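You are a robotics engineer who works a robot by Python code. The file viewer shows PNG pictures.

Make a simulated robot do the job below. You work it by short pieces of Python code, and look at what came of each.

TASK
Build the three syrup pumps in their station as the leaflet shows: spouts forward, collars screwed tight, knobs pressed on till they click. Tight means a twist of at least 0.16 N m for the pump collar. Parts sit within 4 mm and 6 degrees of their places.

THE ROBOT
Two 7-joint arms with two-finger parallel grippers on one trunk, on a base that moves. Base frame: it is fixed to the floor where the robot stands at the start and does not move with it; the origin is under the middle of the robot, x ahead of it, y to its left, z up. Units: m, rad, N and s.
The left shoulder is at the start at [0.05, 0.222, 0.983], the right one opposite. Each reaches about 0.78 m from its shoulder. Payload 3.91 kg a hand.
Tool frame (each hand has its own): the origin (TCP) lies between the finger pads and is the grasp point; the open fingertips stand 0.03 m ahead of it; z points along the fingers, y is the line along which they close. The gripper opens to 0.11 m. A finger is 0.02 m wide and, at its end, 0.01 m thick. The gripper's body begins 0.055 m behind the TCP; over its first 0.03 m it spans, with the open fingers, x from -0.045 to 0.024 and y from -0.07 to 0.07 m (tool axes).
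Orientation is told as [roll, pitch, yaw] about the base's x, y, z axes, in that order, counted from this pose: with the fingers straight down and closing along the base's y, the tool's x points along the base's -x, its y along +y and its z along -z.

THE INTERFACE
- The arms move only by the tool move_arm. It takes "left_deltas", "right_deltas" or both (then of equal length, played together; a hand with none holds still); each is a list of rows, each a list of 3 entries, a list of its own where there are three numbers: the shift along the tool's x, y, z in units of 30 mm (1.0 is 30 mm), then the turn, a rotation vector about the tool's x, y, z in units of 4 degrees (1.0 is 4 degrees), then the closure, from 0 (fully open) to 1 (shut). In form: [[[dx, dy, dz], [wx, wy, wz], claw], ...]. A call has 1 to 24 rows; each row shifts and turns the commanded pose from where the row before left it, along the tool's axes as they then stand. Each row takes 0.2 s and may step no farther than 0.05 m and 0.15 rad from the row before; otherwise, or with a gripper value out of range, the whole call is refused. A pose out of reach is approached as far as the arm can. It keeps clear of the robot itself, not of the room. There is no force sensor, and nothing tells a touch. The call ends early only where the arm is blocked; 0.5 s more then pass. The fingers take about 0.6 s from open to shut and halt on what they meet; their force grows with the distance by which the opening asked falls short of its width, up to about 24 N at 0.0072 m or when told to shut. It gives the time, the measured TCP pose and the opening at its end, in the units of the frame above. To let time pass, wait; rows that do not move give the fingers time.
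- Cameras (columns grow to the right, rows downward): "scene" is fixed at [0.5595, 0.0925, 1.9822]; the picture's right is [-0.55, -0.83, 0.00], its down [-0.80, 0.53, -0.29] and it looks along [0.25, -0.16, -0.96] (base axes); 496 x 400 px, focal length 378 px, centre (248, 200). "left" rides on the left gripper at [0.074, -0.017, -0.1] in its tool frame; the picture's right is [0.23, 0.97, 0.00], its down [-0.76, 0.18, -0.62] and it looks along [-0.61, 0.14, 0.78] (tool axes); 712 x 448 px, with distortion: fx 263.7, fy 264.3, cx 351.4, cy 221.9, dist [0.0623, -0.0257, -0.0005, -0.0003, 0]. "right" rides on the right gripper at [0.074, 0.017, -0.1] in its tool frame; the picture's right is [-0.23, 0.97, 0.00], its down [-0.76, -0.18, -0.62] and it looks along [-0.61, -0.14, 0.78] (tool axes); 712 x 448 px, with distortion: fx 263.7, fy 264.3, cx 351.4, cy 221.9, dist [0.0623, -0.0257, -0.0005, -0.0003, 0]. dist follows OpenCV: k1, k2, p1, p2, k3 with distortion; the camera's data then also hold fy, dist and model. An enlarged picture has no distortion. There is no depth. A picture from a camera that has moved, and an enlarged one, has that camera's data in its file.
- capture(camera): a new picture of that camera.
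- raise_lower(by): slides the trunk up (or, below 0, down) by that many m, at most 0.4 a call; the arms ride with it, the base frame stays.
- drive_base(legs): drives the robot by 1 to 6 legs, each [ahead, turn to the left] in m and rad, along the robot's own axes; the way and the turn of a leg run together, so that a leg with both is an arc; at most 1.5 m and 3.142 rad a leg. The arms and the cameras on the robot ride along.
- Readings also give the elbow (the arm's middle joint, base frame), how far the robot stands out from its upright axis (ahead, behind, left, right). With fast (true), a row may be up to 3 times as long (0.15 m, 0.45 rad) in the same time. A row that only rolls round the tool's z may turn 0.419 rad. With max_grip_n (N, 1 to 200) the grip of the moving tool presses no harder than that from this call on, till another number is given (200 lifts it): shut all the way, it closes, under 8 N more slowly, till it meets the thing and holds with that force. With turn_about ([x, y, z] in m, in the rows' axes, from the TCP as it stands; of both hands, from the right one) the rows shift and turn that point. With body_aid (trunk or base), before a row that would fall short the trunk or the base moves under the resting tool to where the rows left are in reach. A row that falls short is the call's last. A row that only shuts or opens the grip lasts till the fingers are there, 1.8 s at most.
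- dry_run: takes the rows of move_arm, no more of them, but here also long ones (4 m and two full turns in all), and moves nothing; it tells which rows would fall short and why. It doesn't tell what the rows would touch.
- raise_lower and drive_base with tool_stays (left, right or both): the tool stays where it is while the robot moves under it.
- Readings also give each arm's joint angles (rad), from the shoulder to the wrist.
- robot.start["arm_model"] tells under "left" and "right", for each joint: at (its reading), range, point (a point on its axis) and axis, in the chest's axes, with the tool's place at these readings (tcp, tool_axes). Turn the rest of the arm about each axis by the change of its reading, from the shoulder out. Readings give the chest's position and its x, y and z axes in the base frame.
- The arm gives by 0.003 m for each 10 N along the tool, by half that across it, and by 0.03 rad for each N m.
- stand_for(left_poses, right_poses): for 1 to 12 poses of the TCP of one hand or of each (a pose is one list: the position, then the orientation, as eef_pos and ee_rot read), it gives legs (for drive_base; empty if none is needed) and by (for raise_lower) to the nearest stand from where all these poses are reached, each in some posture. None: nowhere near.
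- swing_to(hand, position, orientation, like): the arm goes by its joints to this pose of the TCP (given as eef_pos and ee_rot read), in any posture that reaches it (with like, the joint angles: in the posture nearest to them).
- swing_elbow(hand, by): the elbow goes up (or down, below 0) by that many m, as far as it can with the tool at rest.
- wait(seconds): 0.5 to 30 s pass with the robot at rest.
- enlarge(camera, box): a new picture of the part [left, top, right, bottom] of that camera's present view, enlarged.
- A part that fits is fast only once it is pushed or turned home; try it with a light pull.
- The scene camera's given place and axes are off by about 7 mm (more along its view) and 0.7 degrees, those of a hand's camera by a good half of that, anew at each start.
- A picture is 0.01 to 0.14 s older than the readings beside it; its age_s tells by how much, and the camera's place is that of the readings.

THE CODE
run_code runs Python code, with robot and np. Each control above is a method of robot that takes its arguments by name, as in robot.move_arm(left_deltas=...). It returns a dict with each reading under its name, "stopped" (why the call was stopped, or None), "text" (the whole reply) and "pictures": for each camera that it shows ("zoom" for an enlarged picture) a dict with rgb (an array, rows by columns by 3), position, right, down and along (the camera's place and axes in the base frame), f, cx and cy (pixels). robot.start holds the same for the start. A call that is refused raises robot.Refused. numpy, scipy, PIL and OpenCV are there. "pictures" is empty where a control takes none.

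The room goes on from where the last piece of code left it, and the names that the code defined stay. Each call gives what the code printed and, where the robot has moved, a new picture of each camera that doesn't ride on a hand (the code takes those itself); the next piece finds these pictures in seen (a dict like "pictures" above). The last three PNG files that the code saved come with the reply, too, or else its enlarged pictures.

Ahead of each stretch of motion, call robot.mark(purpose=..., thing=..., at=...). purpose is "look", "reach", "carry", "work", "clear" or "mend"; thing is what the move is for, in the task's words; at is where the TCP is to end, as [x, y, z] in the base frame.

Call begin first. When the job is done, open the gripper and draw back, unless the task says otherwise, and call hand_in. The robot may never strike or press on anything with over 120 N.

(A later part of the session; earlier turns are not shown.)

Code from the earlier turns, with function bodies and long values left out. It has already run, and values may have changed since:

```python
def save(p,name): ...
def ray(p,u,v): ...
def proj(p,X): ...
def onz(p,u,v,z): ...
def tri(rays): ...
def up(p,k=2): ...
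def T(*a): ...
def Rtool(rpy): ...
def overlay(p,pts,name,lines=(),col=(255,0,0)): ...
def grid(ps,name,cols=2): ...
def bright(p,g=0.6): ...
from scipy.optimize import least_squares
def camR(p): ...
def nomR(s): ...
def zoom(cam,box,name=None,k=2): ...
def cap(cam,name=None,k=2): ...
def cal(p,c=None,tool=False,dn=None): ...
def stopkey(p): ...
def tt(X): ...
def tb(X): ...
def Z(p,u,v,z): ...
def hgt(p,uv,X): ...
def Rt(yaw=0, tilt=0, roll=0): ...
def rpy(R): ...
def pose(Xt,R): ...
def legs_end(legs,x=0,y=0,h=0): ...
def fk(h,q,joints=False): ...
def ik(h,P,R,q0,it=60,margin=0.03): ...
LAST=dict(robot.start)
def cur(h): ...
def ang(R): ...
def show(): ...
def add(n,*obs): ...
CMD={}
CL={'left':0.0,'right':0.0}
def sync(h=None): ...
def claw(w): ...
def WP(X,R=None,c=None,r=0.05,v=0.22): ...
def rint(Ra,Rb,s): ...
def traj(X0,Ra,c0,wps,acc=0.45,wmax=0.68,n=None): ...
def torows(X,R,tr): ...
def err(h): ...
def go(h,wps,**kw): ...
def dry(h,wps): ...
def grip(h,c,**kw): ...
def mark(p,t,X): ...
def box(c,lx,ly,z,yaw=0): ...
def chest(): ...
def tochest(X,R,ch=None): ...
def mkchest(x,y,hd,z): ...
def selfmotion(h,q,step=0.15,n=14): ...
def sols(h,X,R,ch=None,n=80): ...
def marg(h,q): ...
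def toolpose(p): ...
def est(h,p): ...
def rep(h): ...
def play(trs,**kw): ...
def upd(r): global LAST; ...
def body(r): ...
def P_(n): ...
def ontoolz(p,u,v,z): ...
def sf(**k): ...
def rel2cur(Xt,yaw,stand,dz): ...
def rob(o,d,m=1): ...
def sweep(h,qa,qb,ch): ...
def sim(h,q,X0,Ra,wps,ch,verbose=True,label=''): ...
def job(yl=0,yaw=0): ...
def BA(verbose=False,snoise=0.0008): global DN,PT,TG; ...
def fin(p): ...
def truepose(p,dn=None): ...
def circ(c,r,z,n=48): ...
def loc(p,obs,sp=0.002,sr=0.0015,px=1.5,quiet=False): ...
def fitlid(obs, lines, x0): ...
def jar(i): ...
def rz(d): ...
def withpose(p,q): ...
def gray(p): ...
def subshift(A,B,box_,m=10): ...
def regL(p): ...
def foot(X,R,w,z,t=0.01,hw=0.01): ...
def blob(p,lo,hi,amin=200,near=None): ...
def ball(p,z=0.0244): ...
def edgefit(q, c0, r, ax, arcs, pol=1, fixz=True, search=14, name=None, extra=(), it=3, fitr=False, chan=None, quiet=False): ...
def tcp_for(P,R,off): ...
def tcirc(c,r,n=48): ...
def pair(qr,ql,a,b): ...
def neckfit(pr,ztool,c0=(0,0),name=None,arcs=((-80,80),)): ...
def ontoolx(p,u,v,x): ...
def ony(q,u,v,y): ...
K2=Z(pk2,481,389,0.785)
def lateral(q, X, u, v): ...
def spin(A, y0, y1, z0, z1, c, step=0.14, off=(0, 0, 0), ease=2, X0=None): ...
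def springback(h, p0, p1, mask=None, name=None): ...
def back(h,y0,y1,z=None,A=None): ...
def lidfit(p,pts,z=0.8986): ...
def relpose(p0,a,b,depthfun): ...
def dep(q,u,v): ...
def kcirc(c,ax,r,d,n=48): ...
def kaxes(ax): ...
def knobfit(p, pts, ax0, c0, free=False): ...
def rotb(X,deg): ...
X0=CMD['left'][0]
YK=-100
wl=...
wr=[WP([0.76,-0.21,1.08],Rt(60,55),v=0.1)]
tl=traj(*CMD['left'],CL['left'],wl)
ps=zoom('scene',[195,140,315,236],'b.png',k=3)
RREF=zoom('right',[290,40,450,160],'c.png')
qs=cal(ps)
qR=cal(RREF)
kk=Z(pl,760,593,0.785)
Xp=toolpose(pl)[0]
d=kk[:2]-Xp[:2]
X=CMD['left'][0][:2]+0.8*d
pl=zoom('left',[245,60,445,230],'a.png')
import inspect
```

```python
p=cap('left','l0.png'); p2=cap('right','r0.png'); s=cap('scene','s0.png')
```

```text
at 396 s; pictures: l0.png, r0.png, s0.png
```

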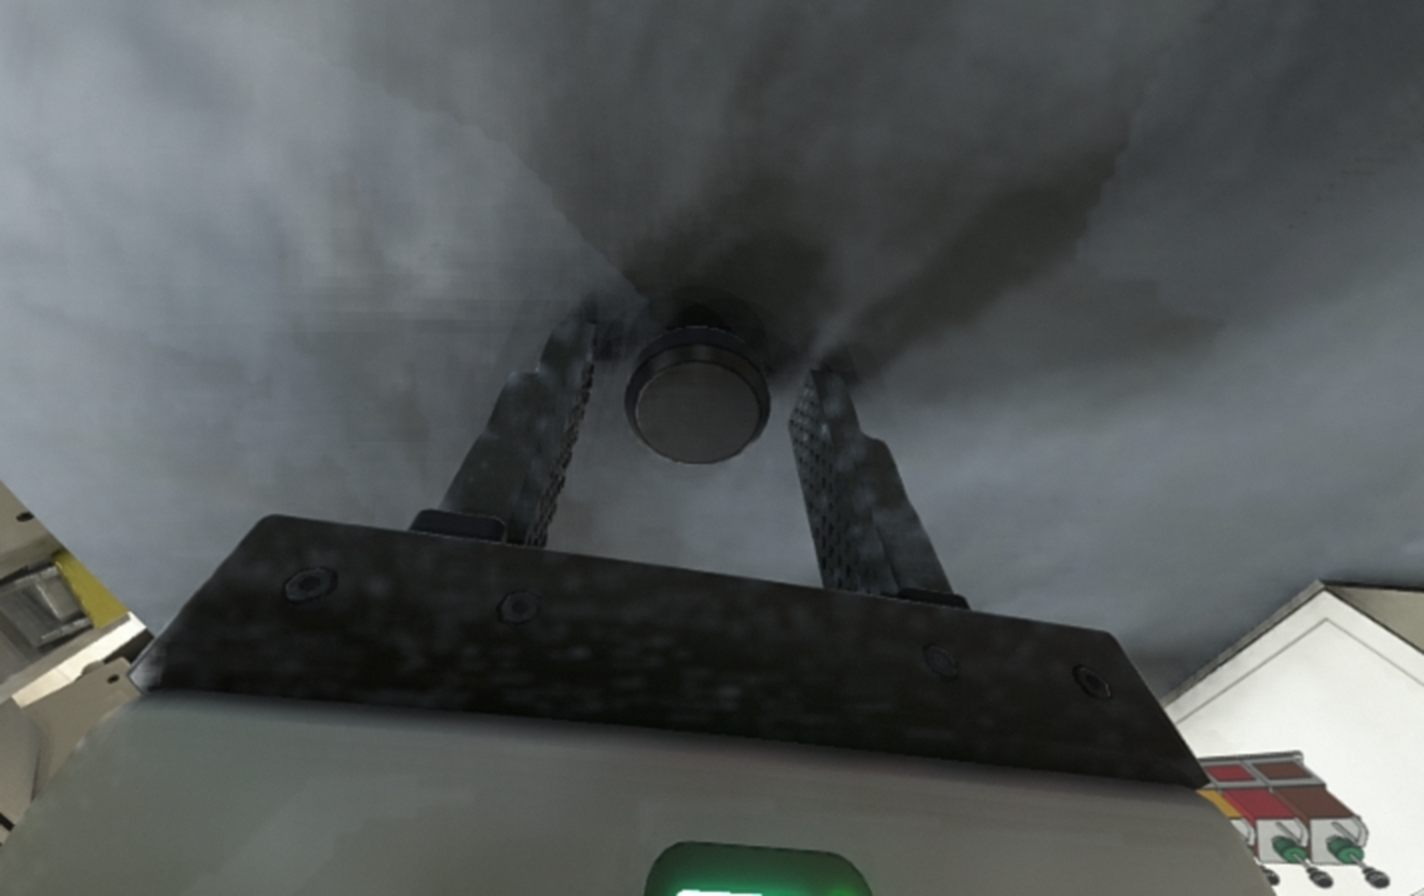

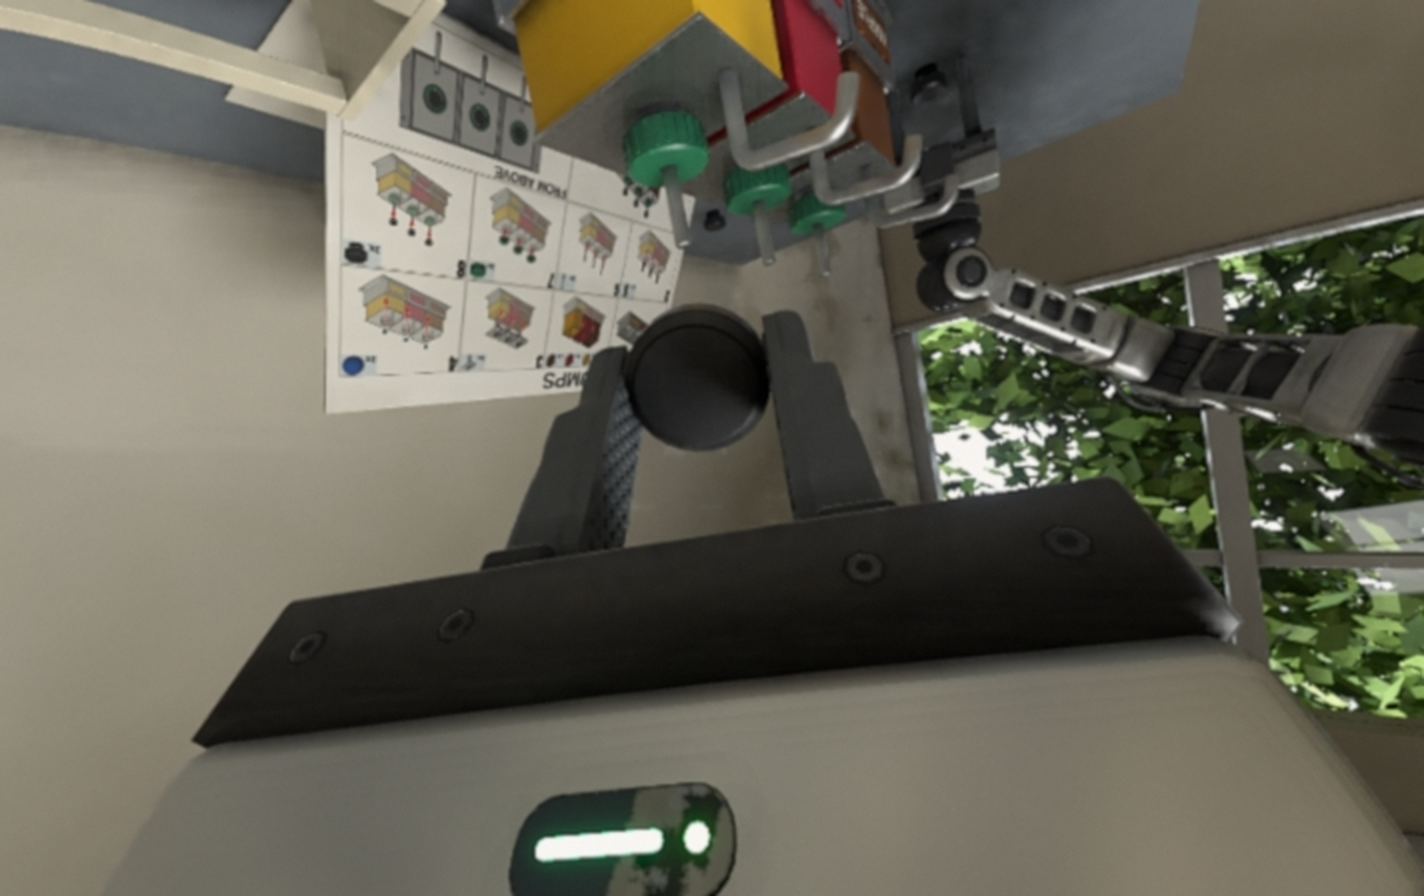

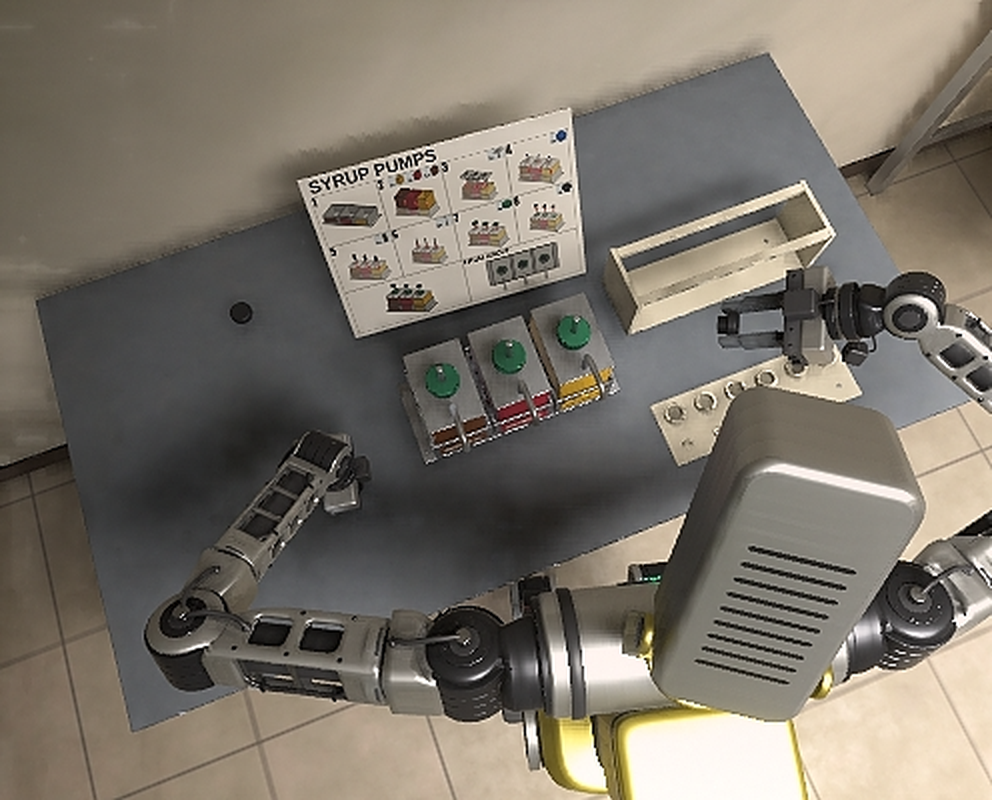

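```python
q0=zoom('left',[295,135,405,240],'a.png')
grip('left',1.0,max_grip_n=22)
KPICL=zoom('left',[295,135,405,240],'b.png')
show()
print(KPICL['rgb'].shape)
```

```text
left [0.8156 0.3632 0.7961] [ -0.17   0.11 -99.9 ] open 0.0364 | err mm [-2.3 -0.5  3.9] mrad [2.5 2.6 1.8] q [ 1.08  1.43 -1.66  1.89  1.3  -1.05 -0.95] t 397.0
left [0.8156 0.3632 0.7961] [ -0.17   0.11 -99.9 ] open 0.0364 q [ 1.08  1.43 -1.66  1.89  1.3  -1.05 -0.95] elbow [0.6323 0.5273 1.1352]
right [ 0.7597 -0.2103  1.082 ] [ -0.06 -55.    60.13] open 0.0366 q [ 1.24  1.24 -1.09  2.03  2.09 -0.95 -0.67] elbow [ 0.4231 -0.4641  1.1389]
t 397.0 base [0.3976 0.0583] -14.9 chest z 1.1652
(898, 1424, 3)
at 397 s; pictures: scene, a.png, b.png
```

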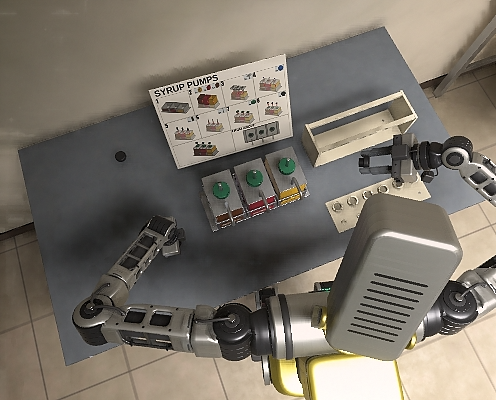

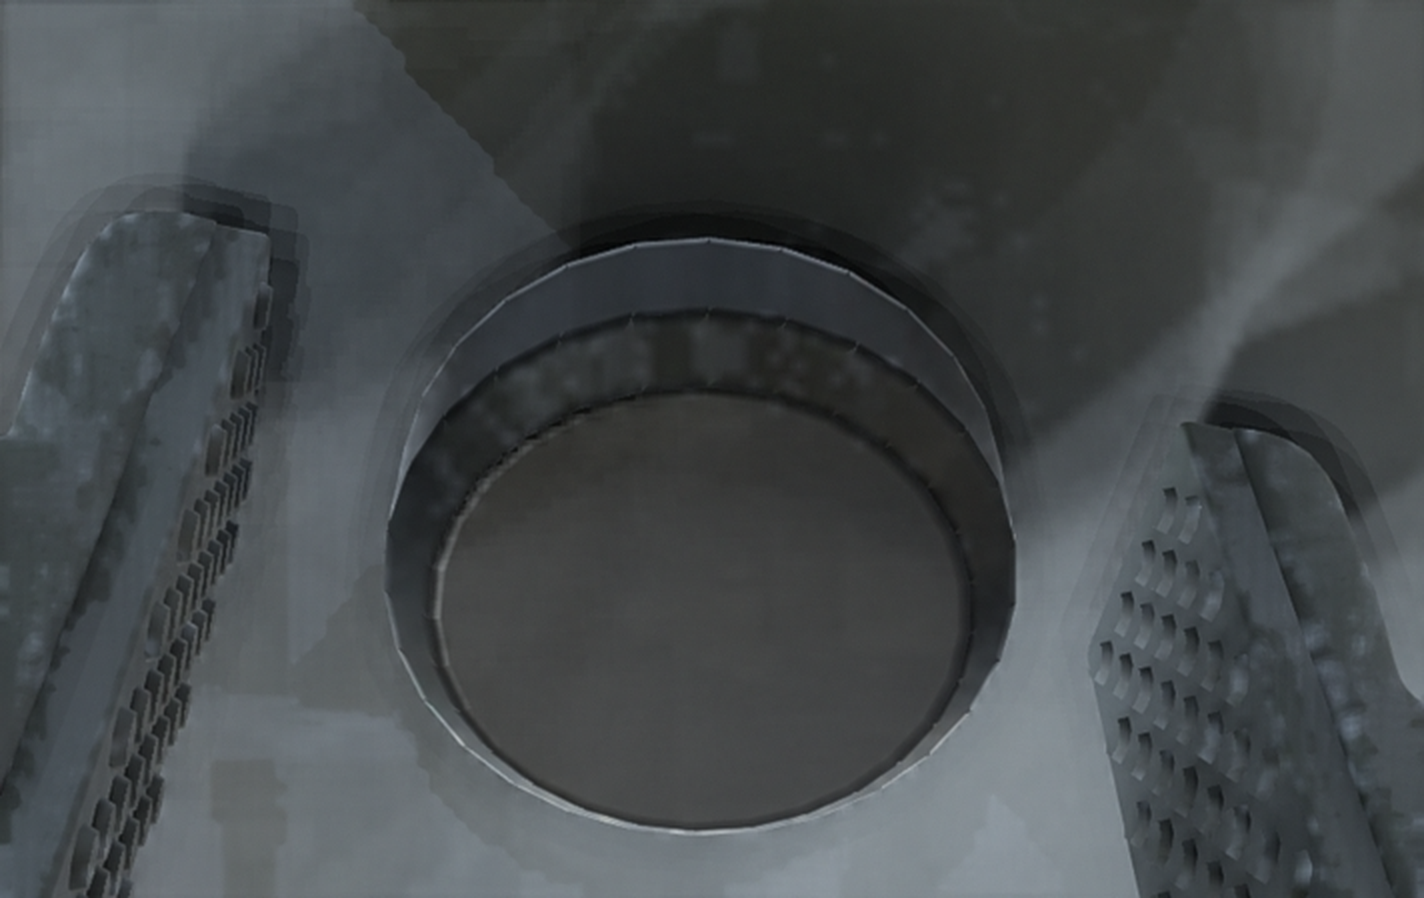

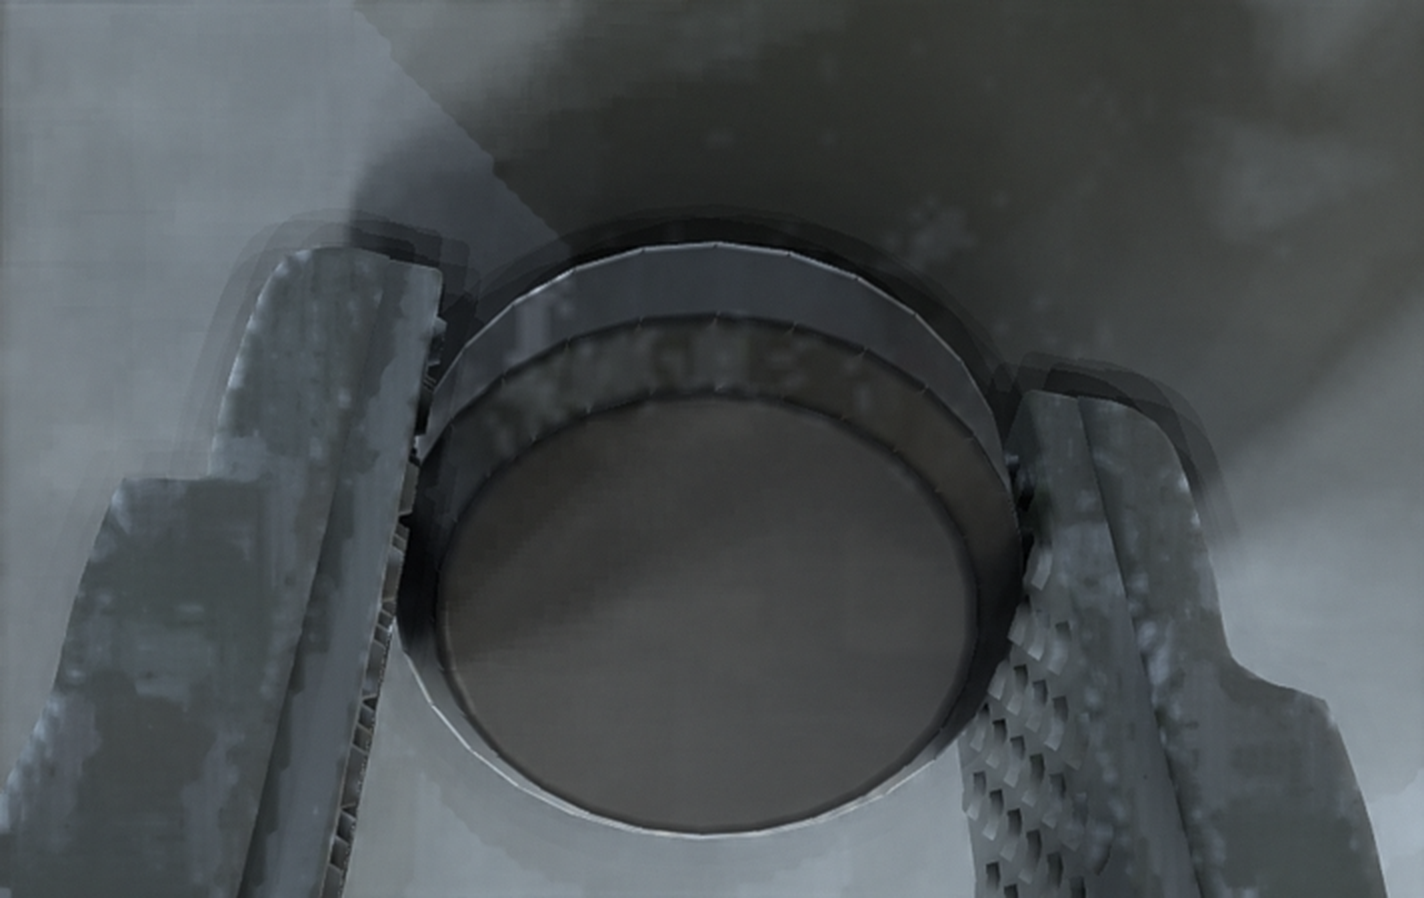

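```python
KC2,KA2=knobfit(KPICL,[(0.016,0,437,610),(0.016,0,977,600),(0.016,0,712,398),(0.016,0,705,832),(0.019,0.003,718,316),(0.019,0.003,398,620),(0.019,0.003,1022,575),(0.019,0.0125,718,243),(0.019,0.0125,577,268),(0.019,0.0125,858,276)],np.array([0,0,1.]),[0,0,0.011])
ROD={1:np.array([0.8823,0.1710,0.9745]),2:np.array([0.8816,0.0659,0.9745]),3:np.array([0.8817,-0.0383,0.9745])}
# stem bottom at tool z = KC2.z+0.0255
for yaw in (-35,-60,0,-100):
    R=Rt(yaw)
    X=tcp_for(ROD[2]+[0,0,0.0255+0.008],R,KC2)
    wps=[WP([0.818,0.36,0.93],None,r=0.06),WP([0.85,0.23,1.05],Rt((yaw-100)/2),r=0.06),WP(X+[0,0,0.025],R,r=0.02),WP(X,R,v=0.06)]
    print(yaw,X)
    sim('left',cur('left')[2] if False else np.array([1.08,1.43,-1.66,1.89,1.3,-1.05,-0.95]),*CMD['left'],wps,None)
```

```text
top centre [-0.0004  0.0001  0.0114] tilt change 0.2 res [ 1.8  0.3  3.3  0.8  4.   0.6  0.7  0.9  1.1  0.7  0.6 -0.2]
-35 [0.8812 0.066  1.0194]
 [0.818 0.36  0.93 ] [ 1.3   1.58 -1.47  2.07  1.49 -1.43 -0.98] ok margin 0.44 j4 dq 0.10
 [0.85 0.23 1.05] [ 1.56  1.12 -1.29  1.98  1.67 -1.82 -0.05] ok margin 0.19 j6 dq 0.20
 [0.881 0.066 1.044] [ 1.59  0.58 -1.37  1.64  1.6  -1.78  0.71] ok margin 0.19 j6 dq 0.19
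 [0.881 0.066 1.019] [ 1.54  0.59 -1.39  1.65  1.56 -1.74  0.71] ok margin 0.24 j6 dq 0.02
-60 [0.8813 0.0662 1.0194]
 [0.818 0.36  0.93 ] [ 1.3   1.58 -1.47  2.07  1.49 -1.43 -0.98] ok margin 0.44 j4 dq 0.10
 [0.85 0.23 1.05] [ 1.55  1.12 -1.29  1.98  1.67 -1.82 -0.27] ok margin 0.19 j6 dq 0.15
 [0.881 0.066 1.044] [ 1.58  0.58 -1.36  1.64  1.6  -1.78  0.27] ok margin 0.19 j6 dq 0.15
 [0.881 0.066 1.019] [ 1.54  0.59 -1.39  1.65  1.56 -1.74  0.27] ok margin 0.24 j6 dq 0.02
0 [0.8812 0.0658 1.0194]
 [0.818 0.36  0.93 ] [ 1.3   1.58 -1.47  2.07  1.49 -1.43 -0.98] ok margin 0.44 j4 dq 0.10
 [0.85 0.23 1.05] [ 1.56  1.12 -1.3   1.98  1.67 -1.81  0.25] ok margin 0.19 j6 dq 0.18
 [0.881 0.066 1.044] [ 1.59  0.58 -1.38  1.63  1.6  -1.78  1.32] ok margin 0.19 j6 dq 0.16
 [0.881 0.066 1.019] [ 1.55  0.59 -1.4   1.65  1.57 -1.73  1.32] ok margin 0.25 j6 dq 0.02
-100 [0.8816 0.0663 1.0194]
 [0.818 0.36  0.93 ] [ 1.3   1.58 -1.47  2.07  1.49 -1.43 -0.98] ok margin 0.44 j4 dq 0.10
 [0.85 0.23 1.05] [ 1.55  1.12 -1.29  1.98  1.67 -1.82 -0.62] ok margin 0.19 j6 dq 0.10
 [0.882 0.066 1.044] [ 1.58  0.58 -1.36  1.63  1.59 -1.79 -0.42] ok margin 0.19 j6 dq 0.14
 [0.882 0.066 1.019] [ 1.54  0.59 -1.38  1.65  1.56 -1.74 -0.43] ok margin 0.23 j6 dq 0.02
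at 397 s; pictures: none, as the robot has not moved
```

```python
R=Rt(-35)
XK2=tcp_for(ROD[2]+[0,0,0.0255],R,KC2)   # stem bottom at the rod's top
mark('carry','knob 2',XK2)
X=XK2+[0,0,0.008-0.003]
wps=[WP([0.818,0.36,0.93],None,r=0.06),WP([0.85,0.23,1.05],Rt(-67),r=0.06),WP(X+[0,0,0.028],R,r=0.02),WP(X,R,v=0.06)]
go('left',wps)
ql=zoom('left',[290,100,410,225],'a.png')
qr=zoom('right',[330,80,440,160],'b.png')
print(toolpose(ql))
```

```text
left [0.8819 0.0663 1.0174] [  0.17   0.23 -34.87] open 0.0364 | err mm [0.7 0.3 1. ] mrad [4.7 1.6 2.3] q [ 1.52  0.59 -1.38  1.65  1.54 -1.74  0.71] t 400.4
(array([0.8837, 0.0659, 1.0198]), array([[-0.6828,  0.7306, -0.0015],
       [ 0.7306,  0.6828,  0.0034],
       [ 0.0035,  0.0012, -1.    ]]))
at 400 s; pictures: scene, a.png, b.png
```

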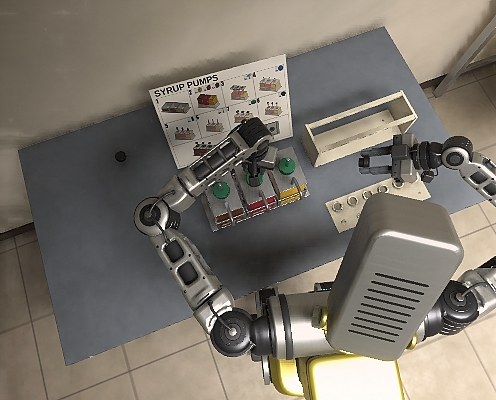

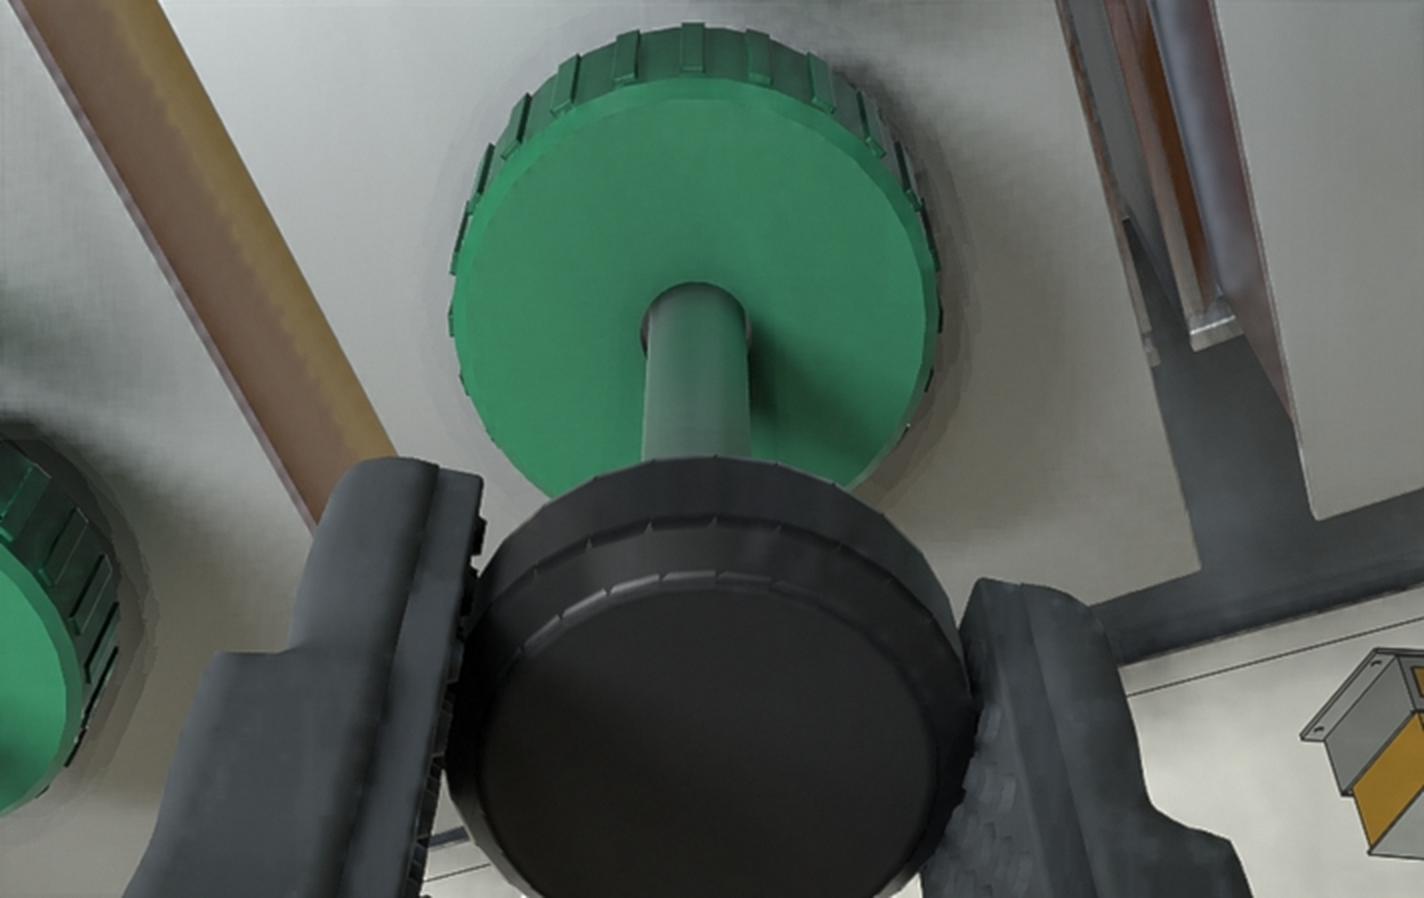

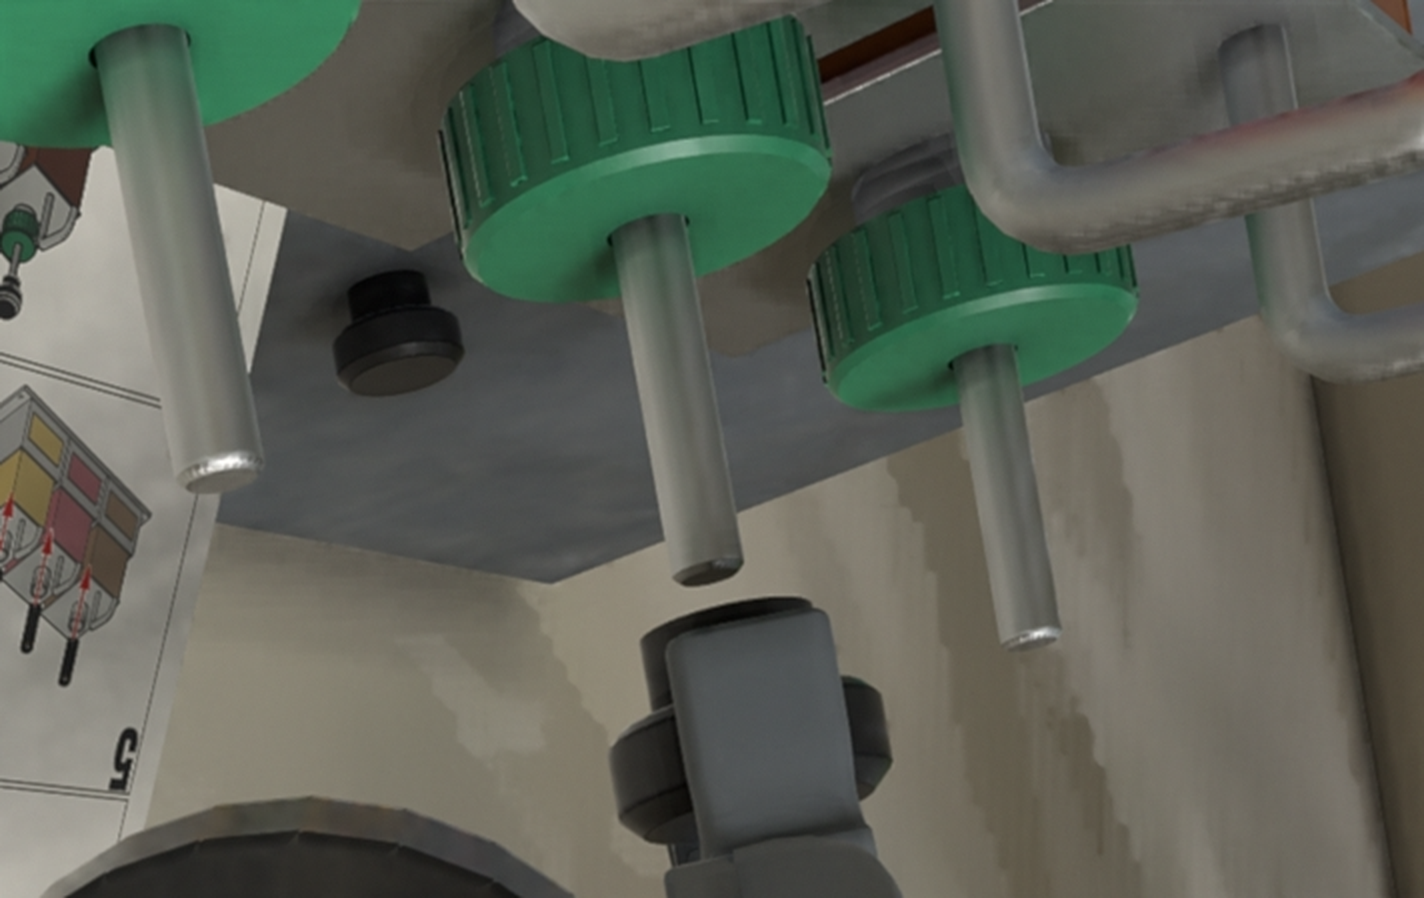

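```python
Q=cal(qr)
Xl,Rl=truepose(ql)
print(Xl)
def w(P): return Xl+tt(Rl@np.array(P))
for nm,P in [('rod top',ROD[2]),('rod base',ROD[2]-[0,0,0.0445])]:
    print(nm,proj(Q,np.array([tb(P)])))
print('stem bottom',proj(Q,np.array([tb(w(KC2+KA2*0.0255))])),'cap',proj(Q,np.array([tb(w(KC2+KA2*0.008))])))
# rod in the left tool frame
for (u,v,z) in [(695,328,Xl[2]-0.930),(697,457,0.062)]:
    print(ontoolz(ql,u,v,z))
```

```text
[0.8837 0.0659 1.0198]
rod top [[706.8604 574.5593]]
rod base [[648.9107 245.6037]]
stem bottom [[703.05   641.2507]] cap [[724.7621 768.844 ]]
[-0.0002 -0.0014  0.0898]
[-0.0008 -0.001   0.062 ]
at 400 s; pictures: none, as the robot has not moved
```

```python
def fit_side(Q,pts,c0,ax=np.array([0,0,-1.]),sig=0.004):
    # pts: (r,d,u,v) on knob circles (world, table axes); returns top centre
    def res(x):
        out=[]
        for r,d,u,v in pts:
            uv=proj(Q,np.array([tb(P) for P in kcirc(x,ax,r,d,720)])); out.append(np.hypot(uv[:,0]-u,uv[:,1]-v).min())
        return np.array(out+list((x-c0)/sig))
    s=least_squares(res,c0,x_scale=1e-3,jac='3-point'); return s.x,np.round(s.fun,1)
c0=w(KC2)
c0=c0+lateral(Q,w(KC2+KA2*0.0255),726,622)/1000
print(c0)
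L=[[tb(P) for P in kcirc(c0,[0,0,-1],r,d)] for r,d in [(0.016,0),(0.019,0.003),(0.019,0.0125),(0.012,0.0125),(0.012,0.0255)]]
L+=[[tb(P) for P in kcirc(ROD[2],[0,0,-1],0.0049,d)] for d in (0.001,0.0445)]
overlay(Q,[],'b.png',L)
print('rod top off',lateral(Q,ROD[2],708,571))
```

```text
[0.8808 0.0671 1.0066]
rod top off [-0.2524  0.0228 -0.4064]
at 400 s; pictures: b.png
```

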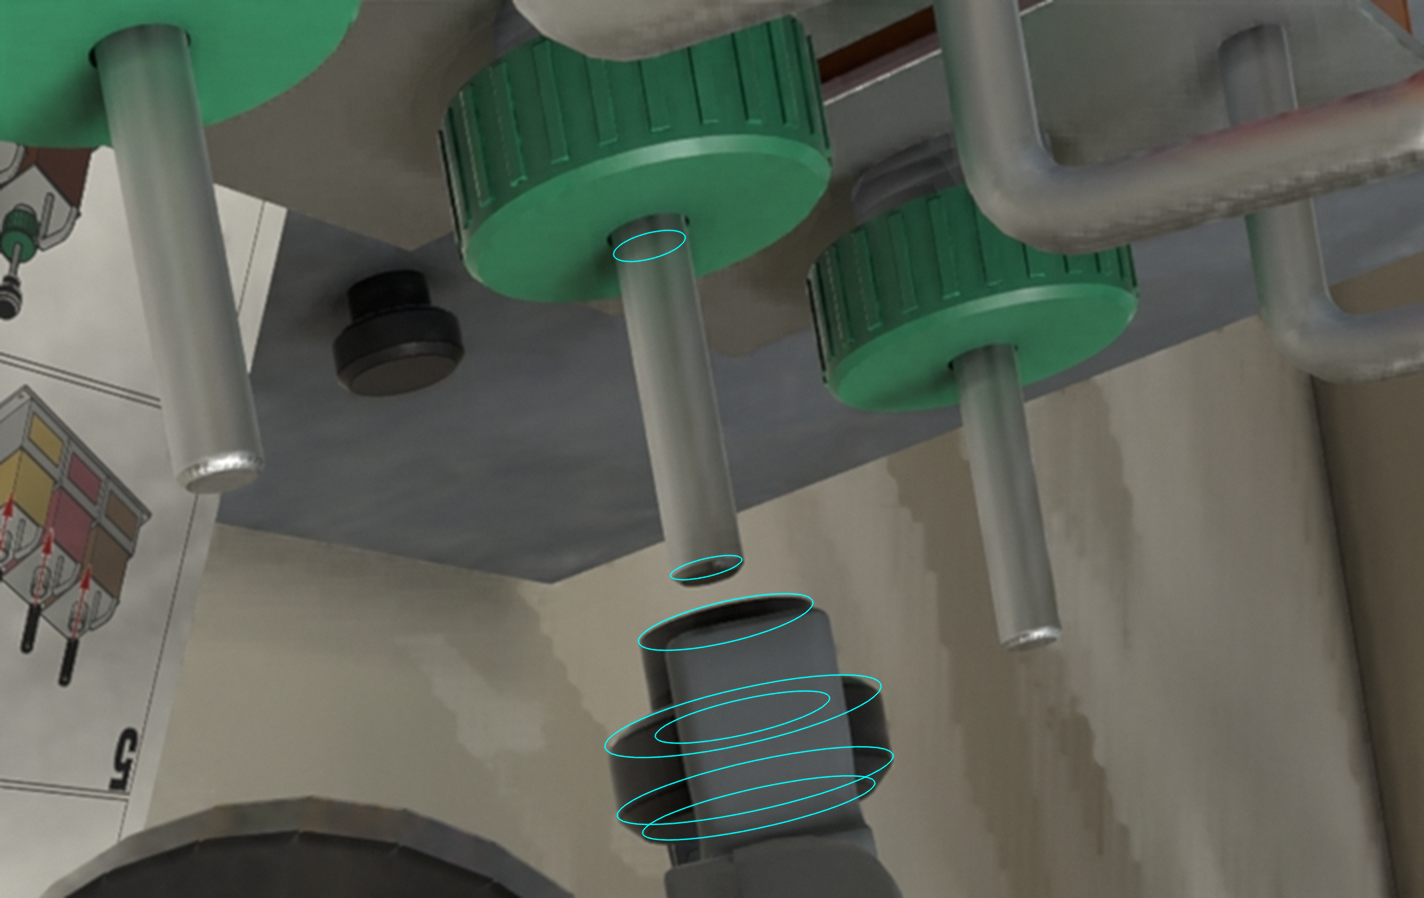

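```python
X=CMD['left'][0]+np.array([0.0005,-0.0013,-0.0055])
go('left',[WP(X,v=0.03)])
ql=zoom('left',[290,100,410,225],'a.png')
qr=zoom('right',[330,80,440,160],'b.png')
print(truepose(ql)[0])
```

```text
left [0.8823 0.0651 1.0124] [  0.17   0.23 -34.87] open 0.0364 | err mm [0.5 0.4 1.5] mrad [4.7 1.6 2.3] q [ 1.52  0.58 -1.38  1.65  1.54 -1.74  0.71] t 401.0
[0.8837 0.0644 1.0133]
at 401 s; pictures: scene, a.png, b.png
```

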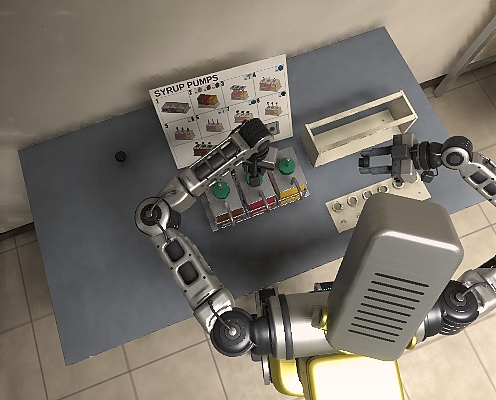

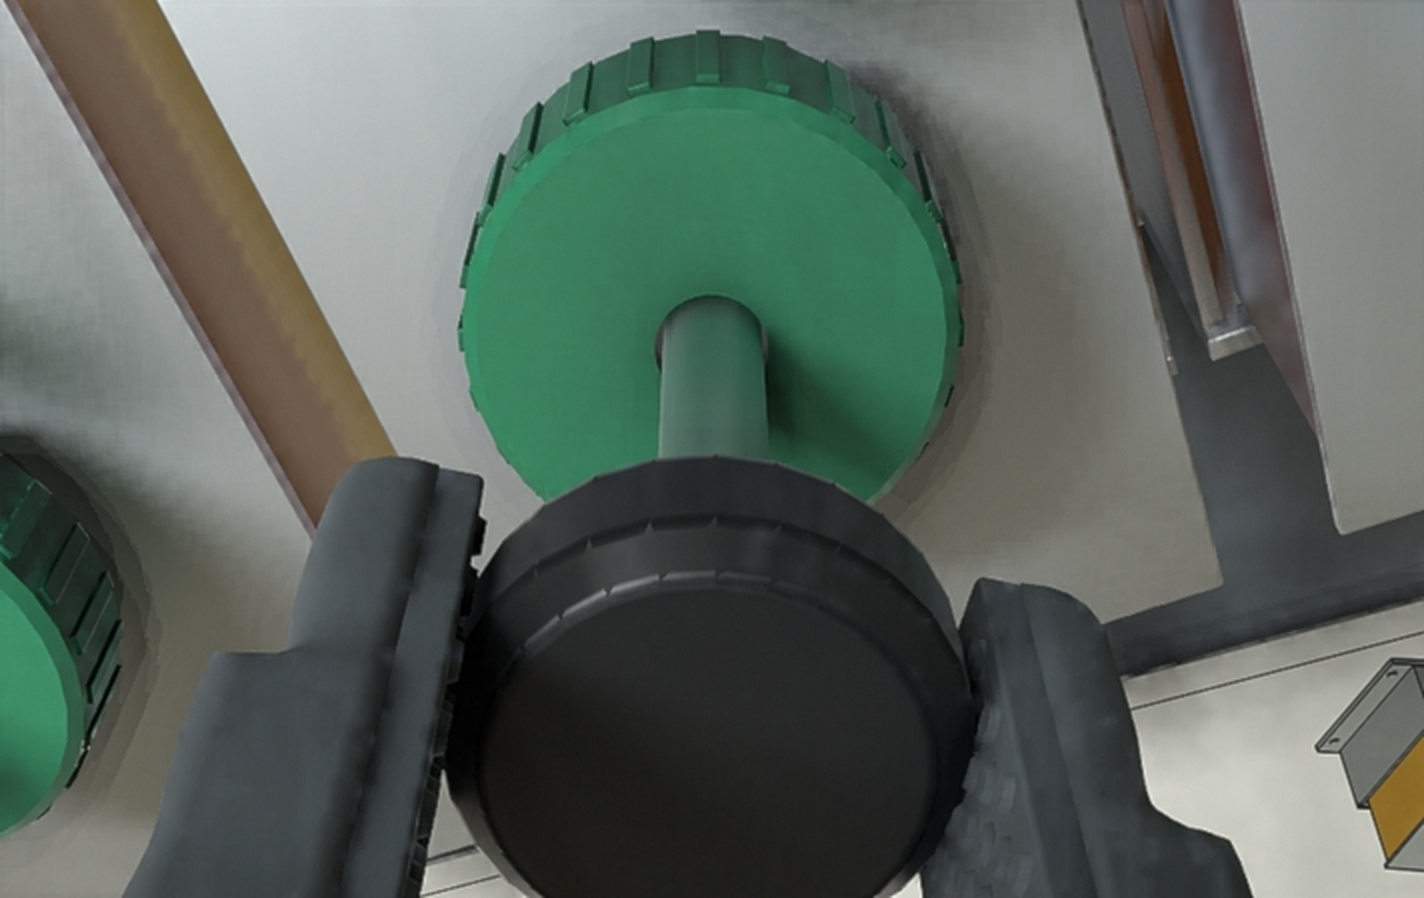

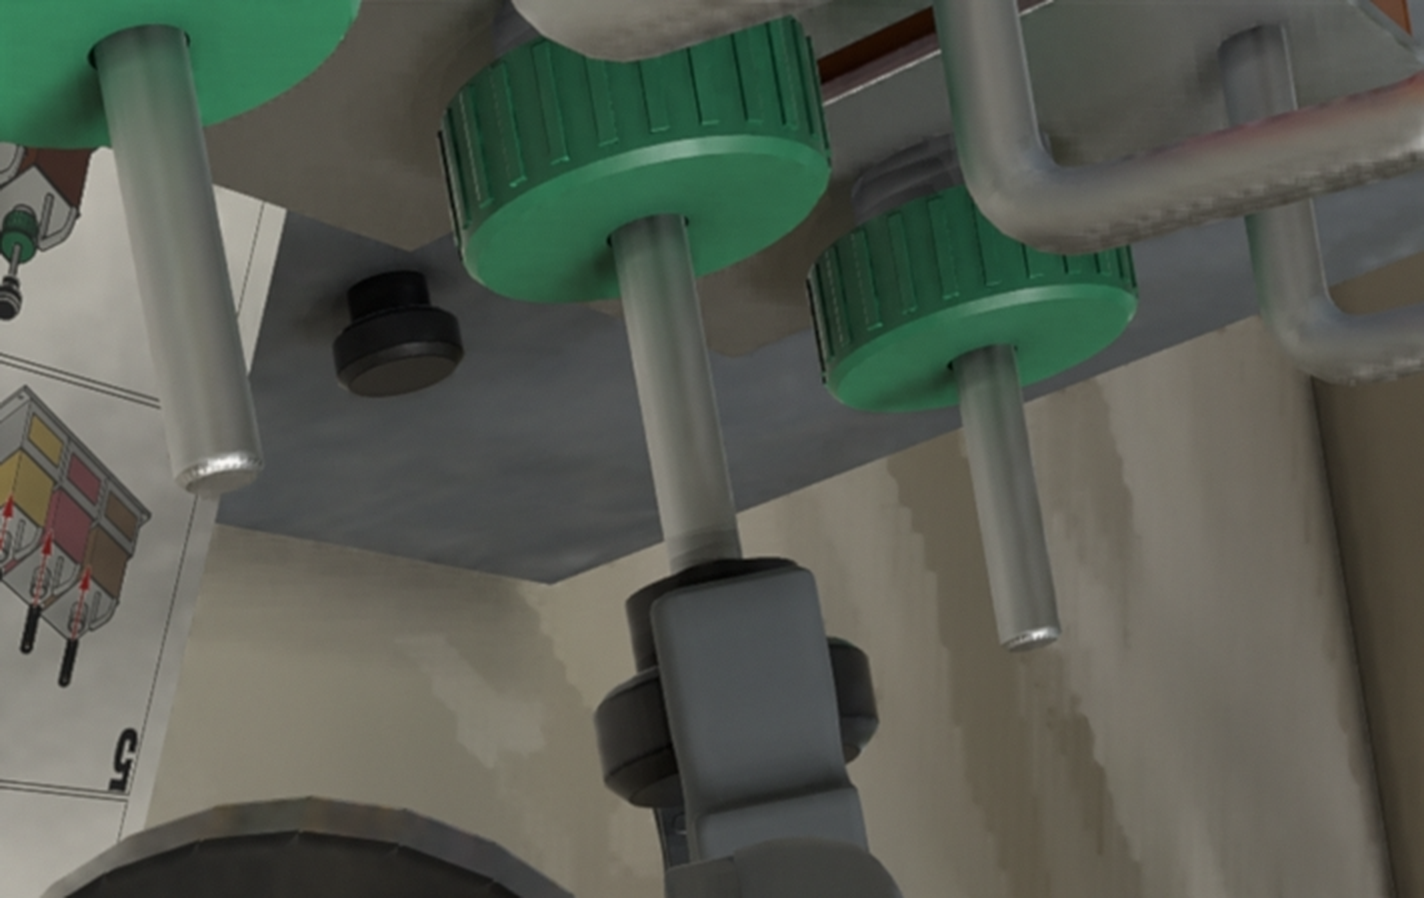

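```python
X0K=CMD['left'][0].copy()
mark('work','knob 2',X0K-[0,0,0.014])
def stemz(Q,u,v,P):
    return P+lateral(Q,P,u,v)/1000
go('left',[WP(X0K-[0,0,0.012],v=0.025)])
ql=zoom('left',[290,100,410,225],'a.png')
qr=zoom('right',[330,80,440,160],'b.png')
print(truepose(ql)[0], stemz(Q,711,586,ROD[2]))
```

```text
left [0.8836 0.0671 1.0005] [  0.29   0.17 -34.87] open 0.0364 | err mm [1.8 2.3 1.6] mrad [ 5.8 -0.4  2.3] q [ 1.53  0.59 -1.42  1.65  1.55 -1.7   0.7 ] t 402.1
[0.8849 0.0671 1.0024] [0.8815 0.0664 0.976 ]
at 402 s; pictures: scene, a.png, b.png
```

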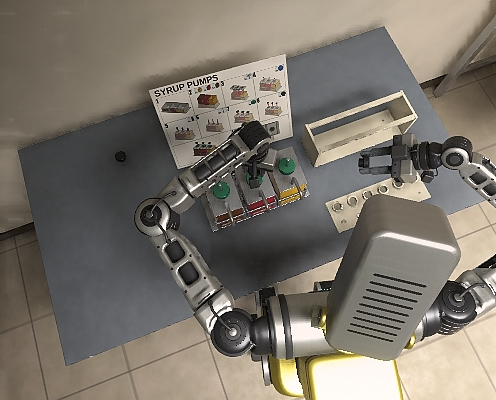

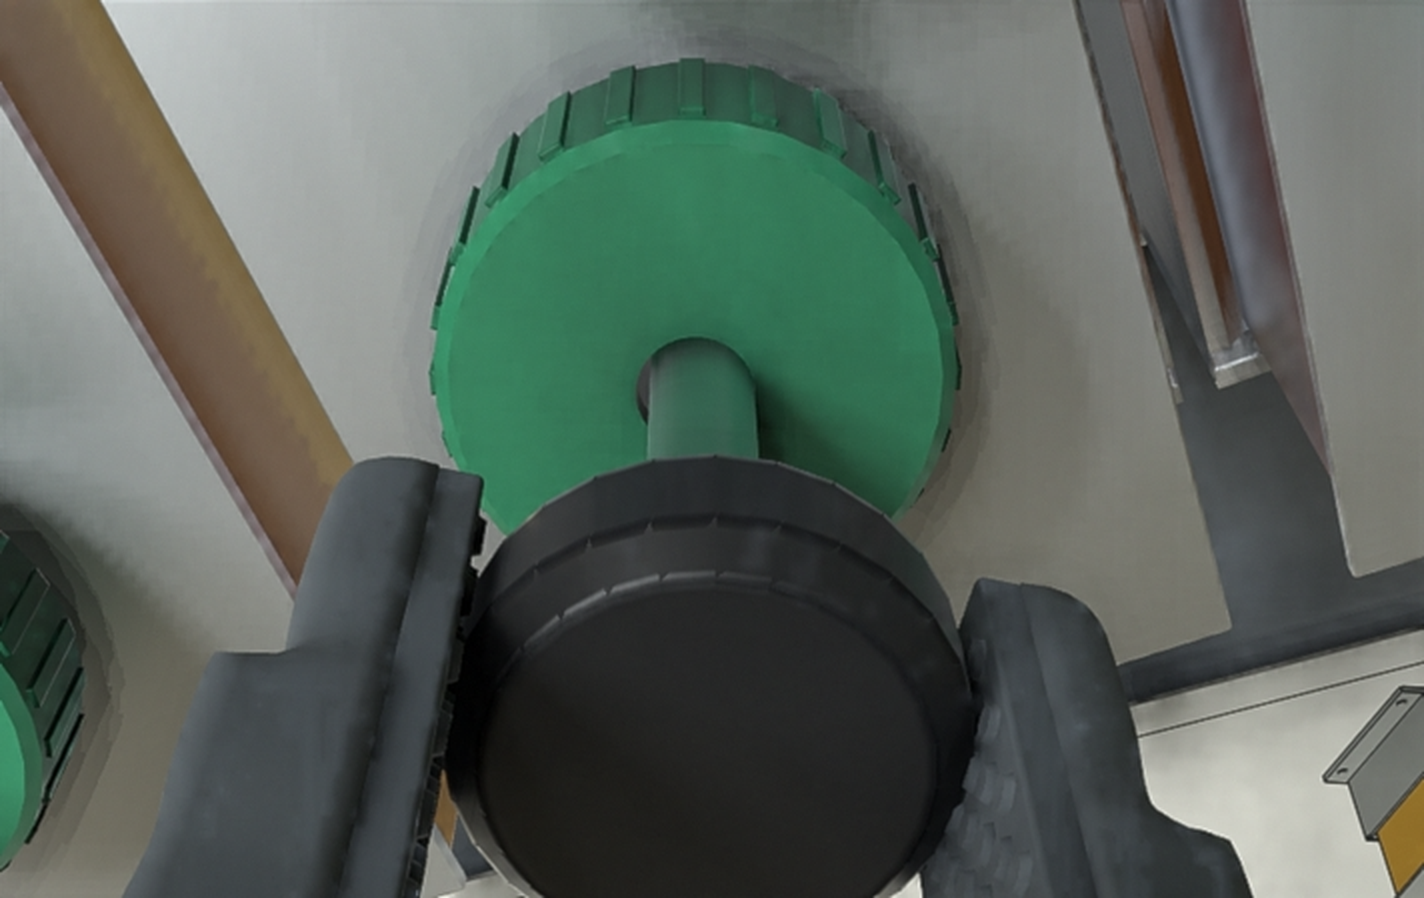

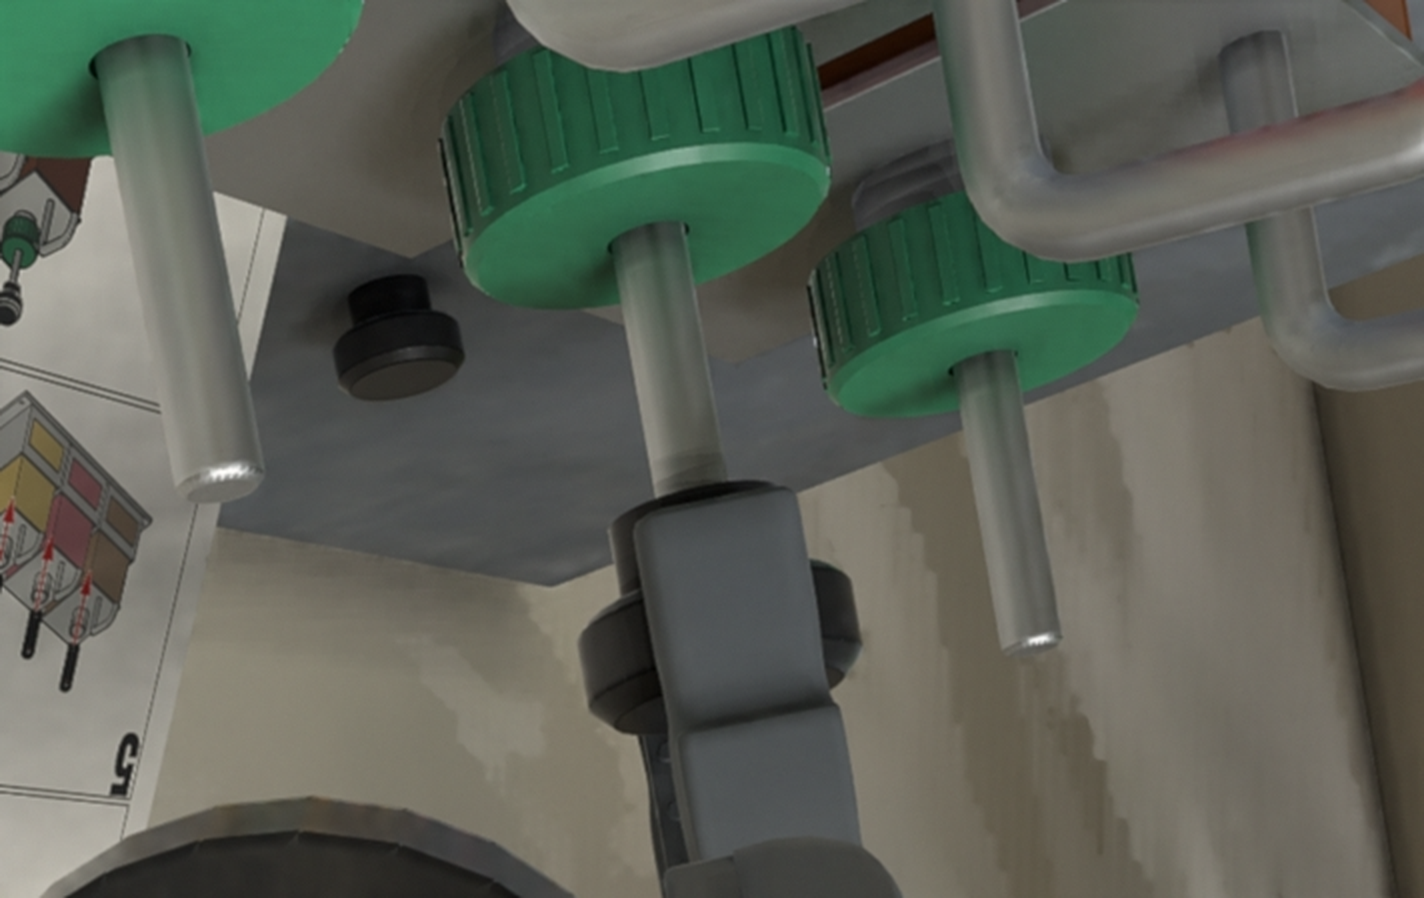

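```python
go('left',[WP(X0K+[-0.0008,-0.0014,-0.019],v=0.02)])
ql=zoom('left',[290,100,410,225],'a.png')
qr=zoom('right',[330,80,440,160],'b.png')
print(truepose(ql)[0]); show()
```

```text
left [0.8824 0.0656 0.9997] [  0.23  -0.11 -34.92] open 0.0364 | err mm [1.4 2.3 7.8] mrad [ 2.1 -3.9  1.3] q [ 1.53  0.59 -1.42  1.65  1.54 -1.7   0.71] t 402.7
[0.8823 0.0643 1.0002]
left [0.8824 0.0656 0.9997] [  0.23  -0.11 -34.92] open 0.0364 q [ 1.53  0.59 -1.42  1.65  1.54 -1.7   0.71] elbow [0.7894 0.3365 1.1556]
right [ 0.76   -0.2108  1.0817] [ -0.06 -55.12  60.13] open 0.0363 q [ 1.24  1.23 -1.09  2.03  2.09 -0.96 -0.66] elbow [ 0.425  -0.4644  1.1305]
t 402.7 base [0.3976 0.0583] -14.9 chest z 1.1622
at 403 s; pictures: scene, a.png, b.png
```

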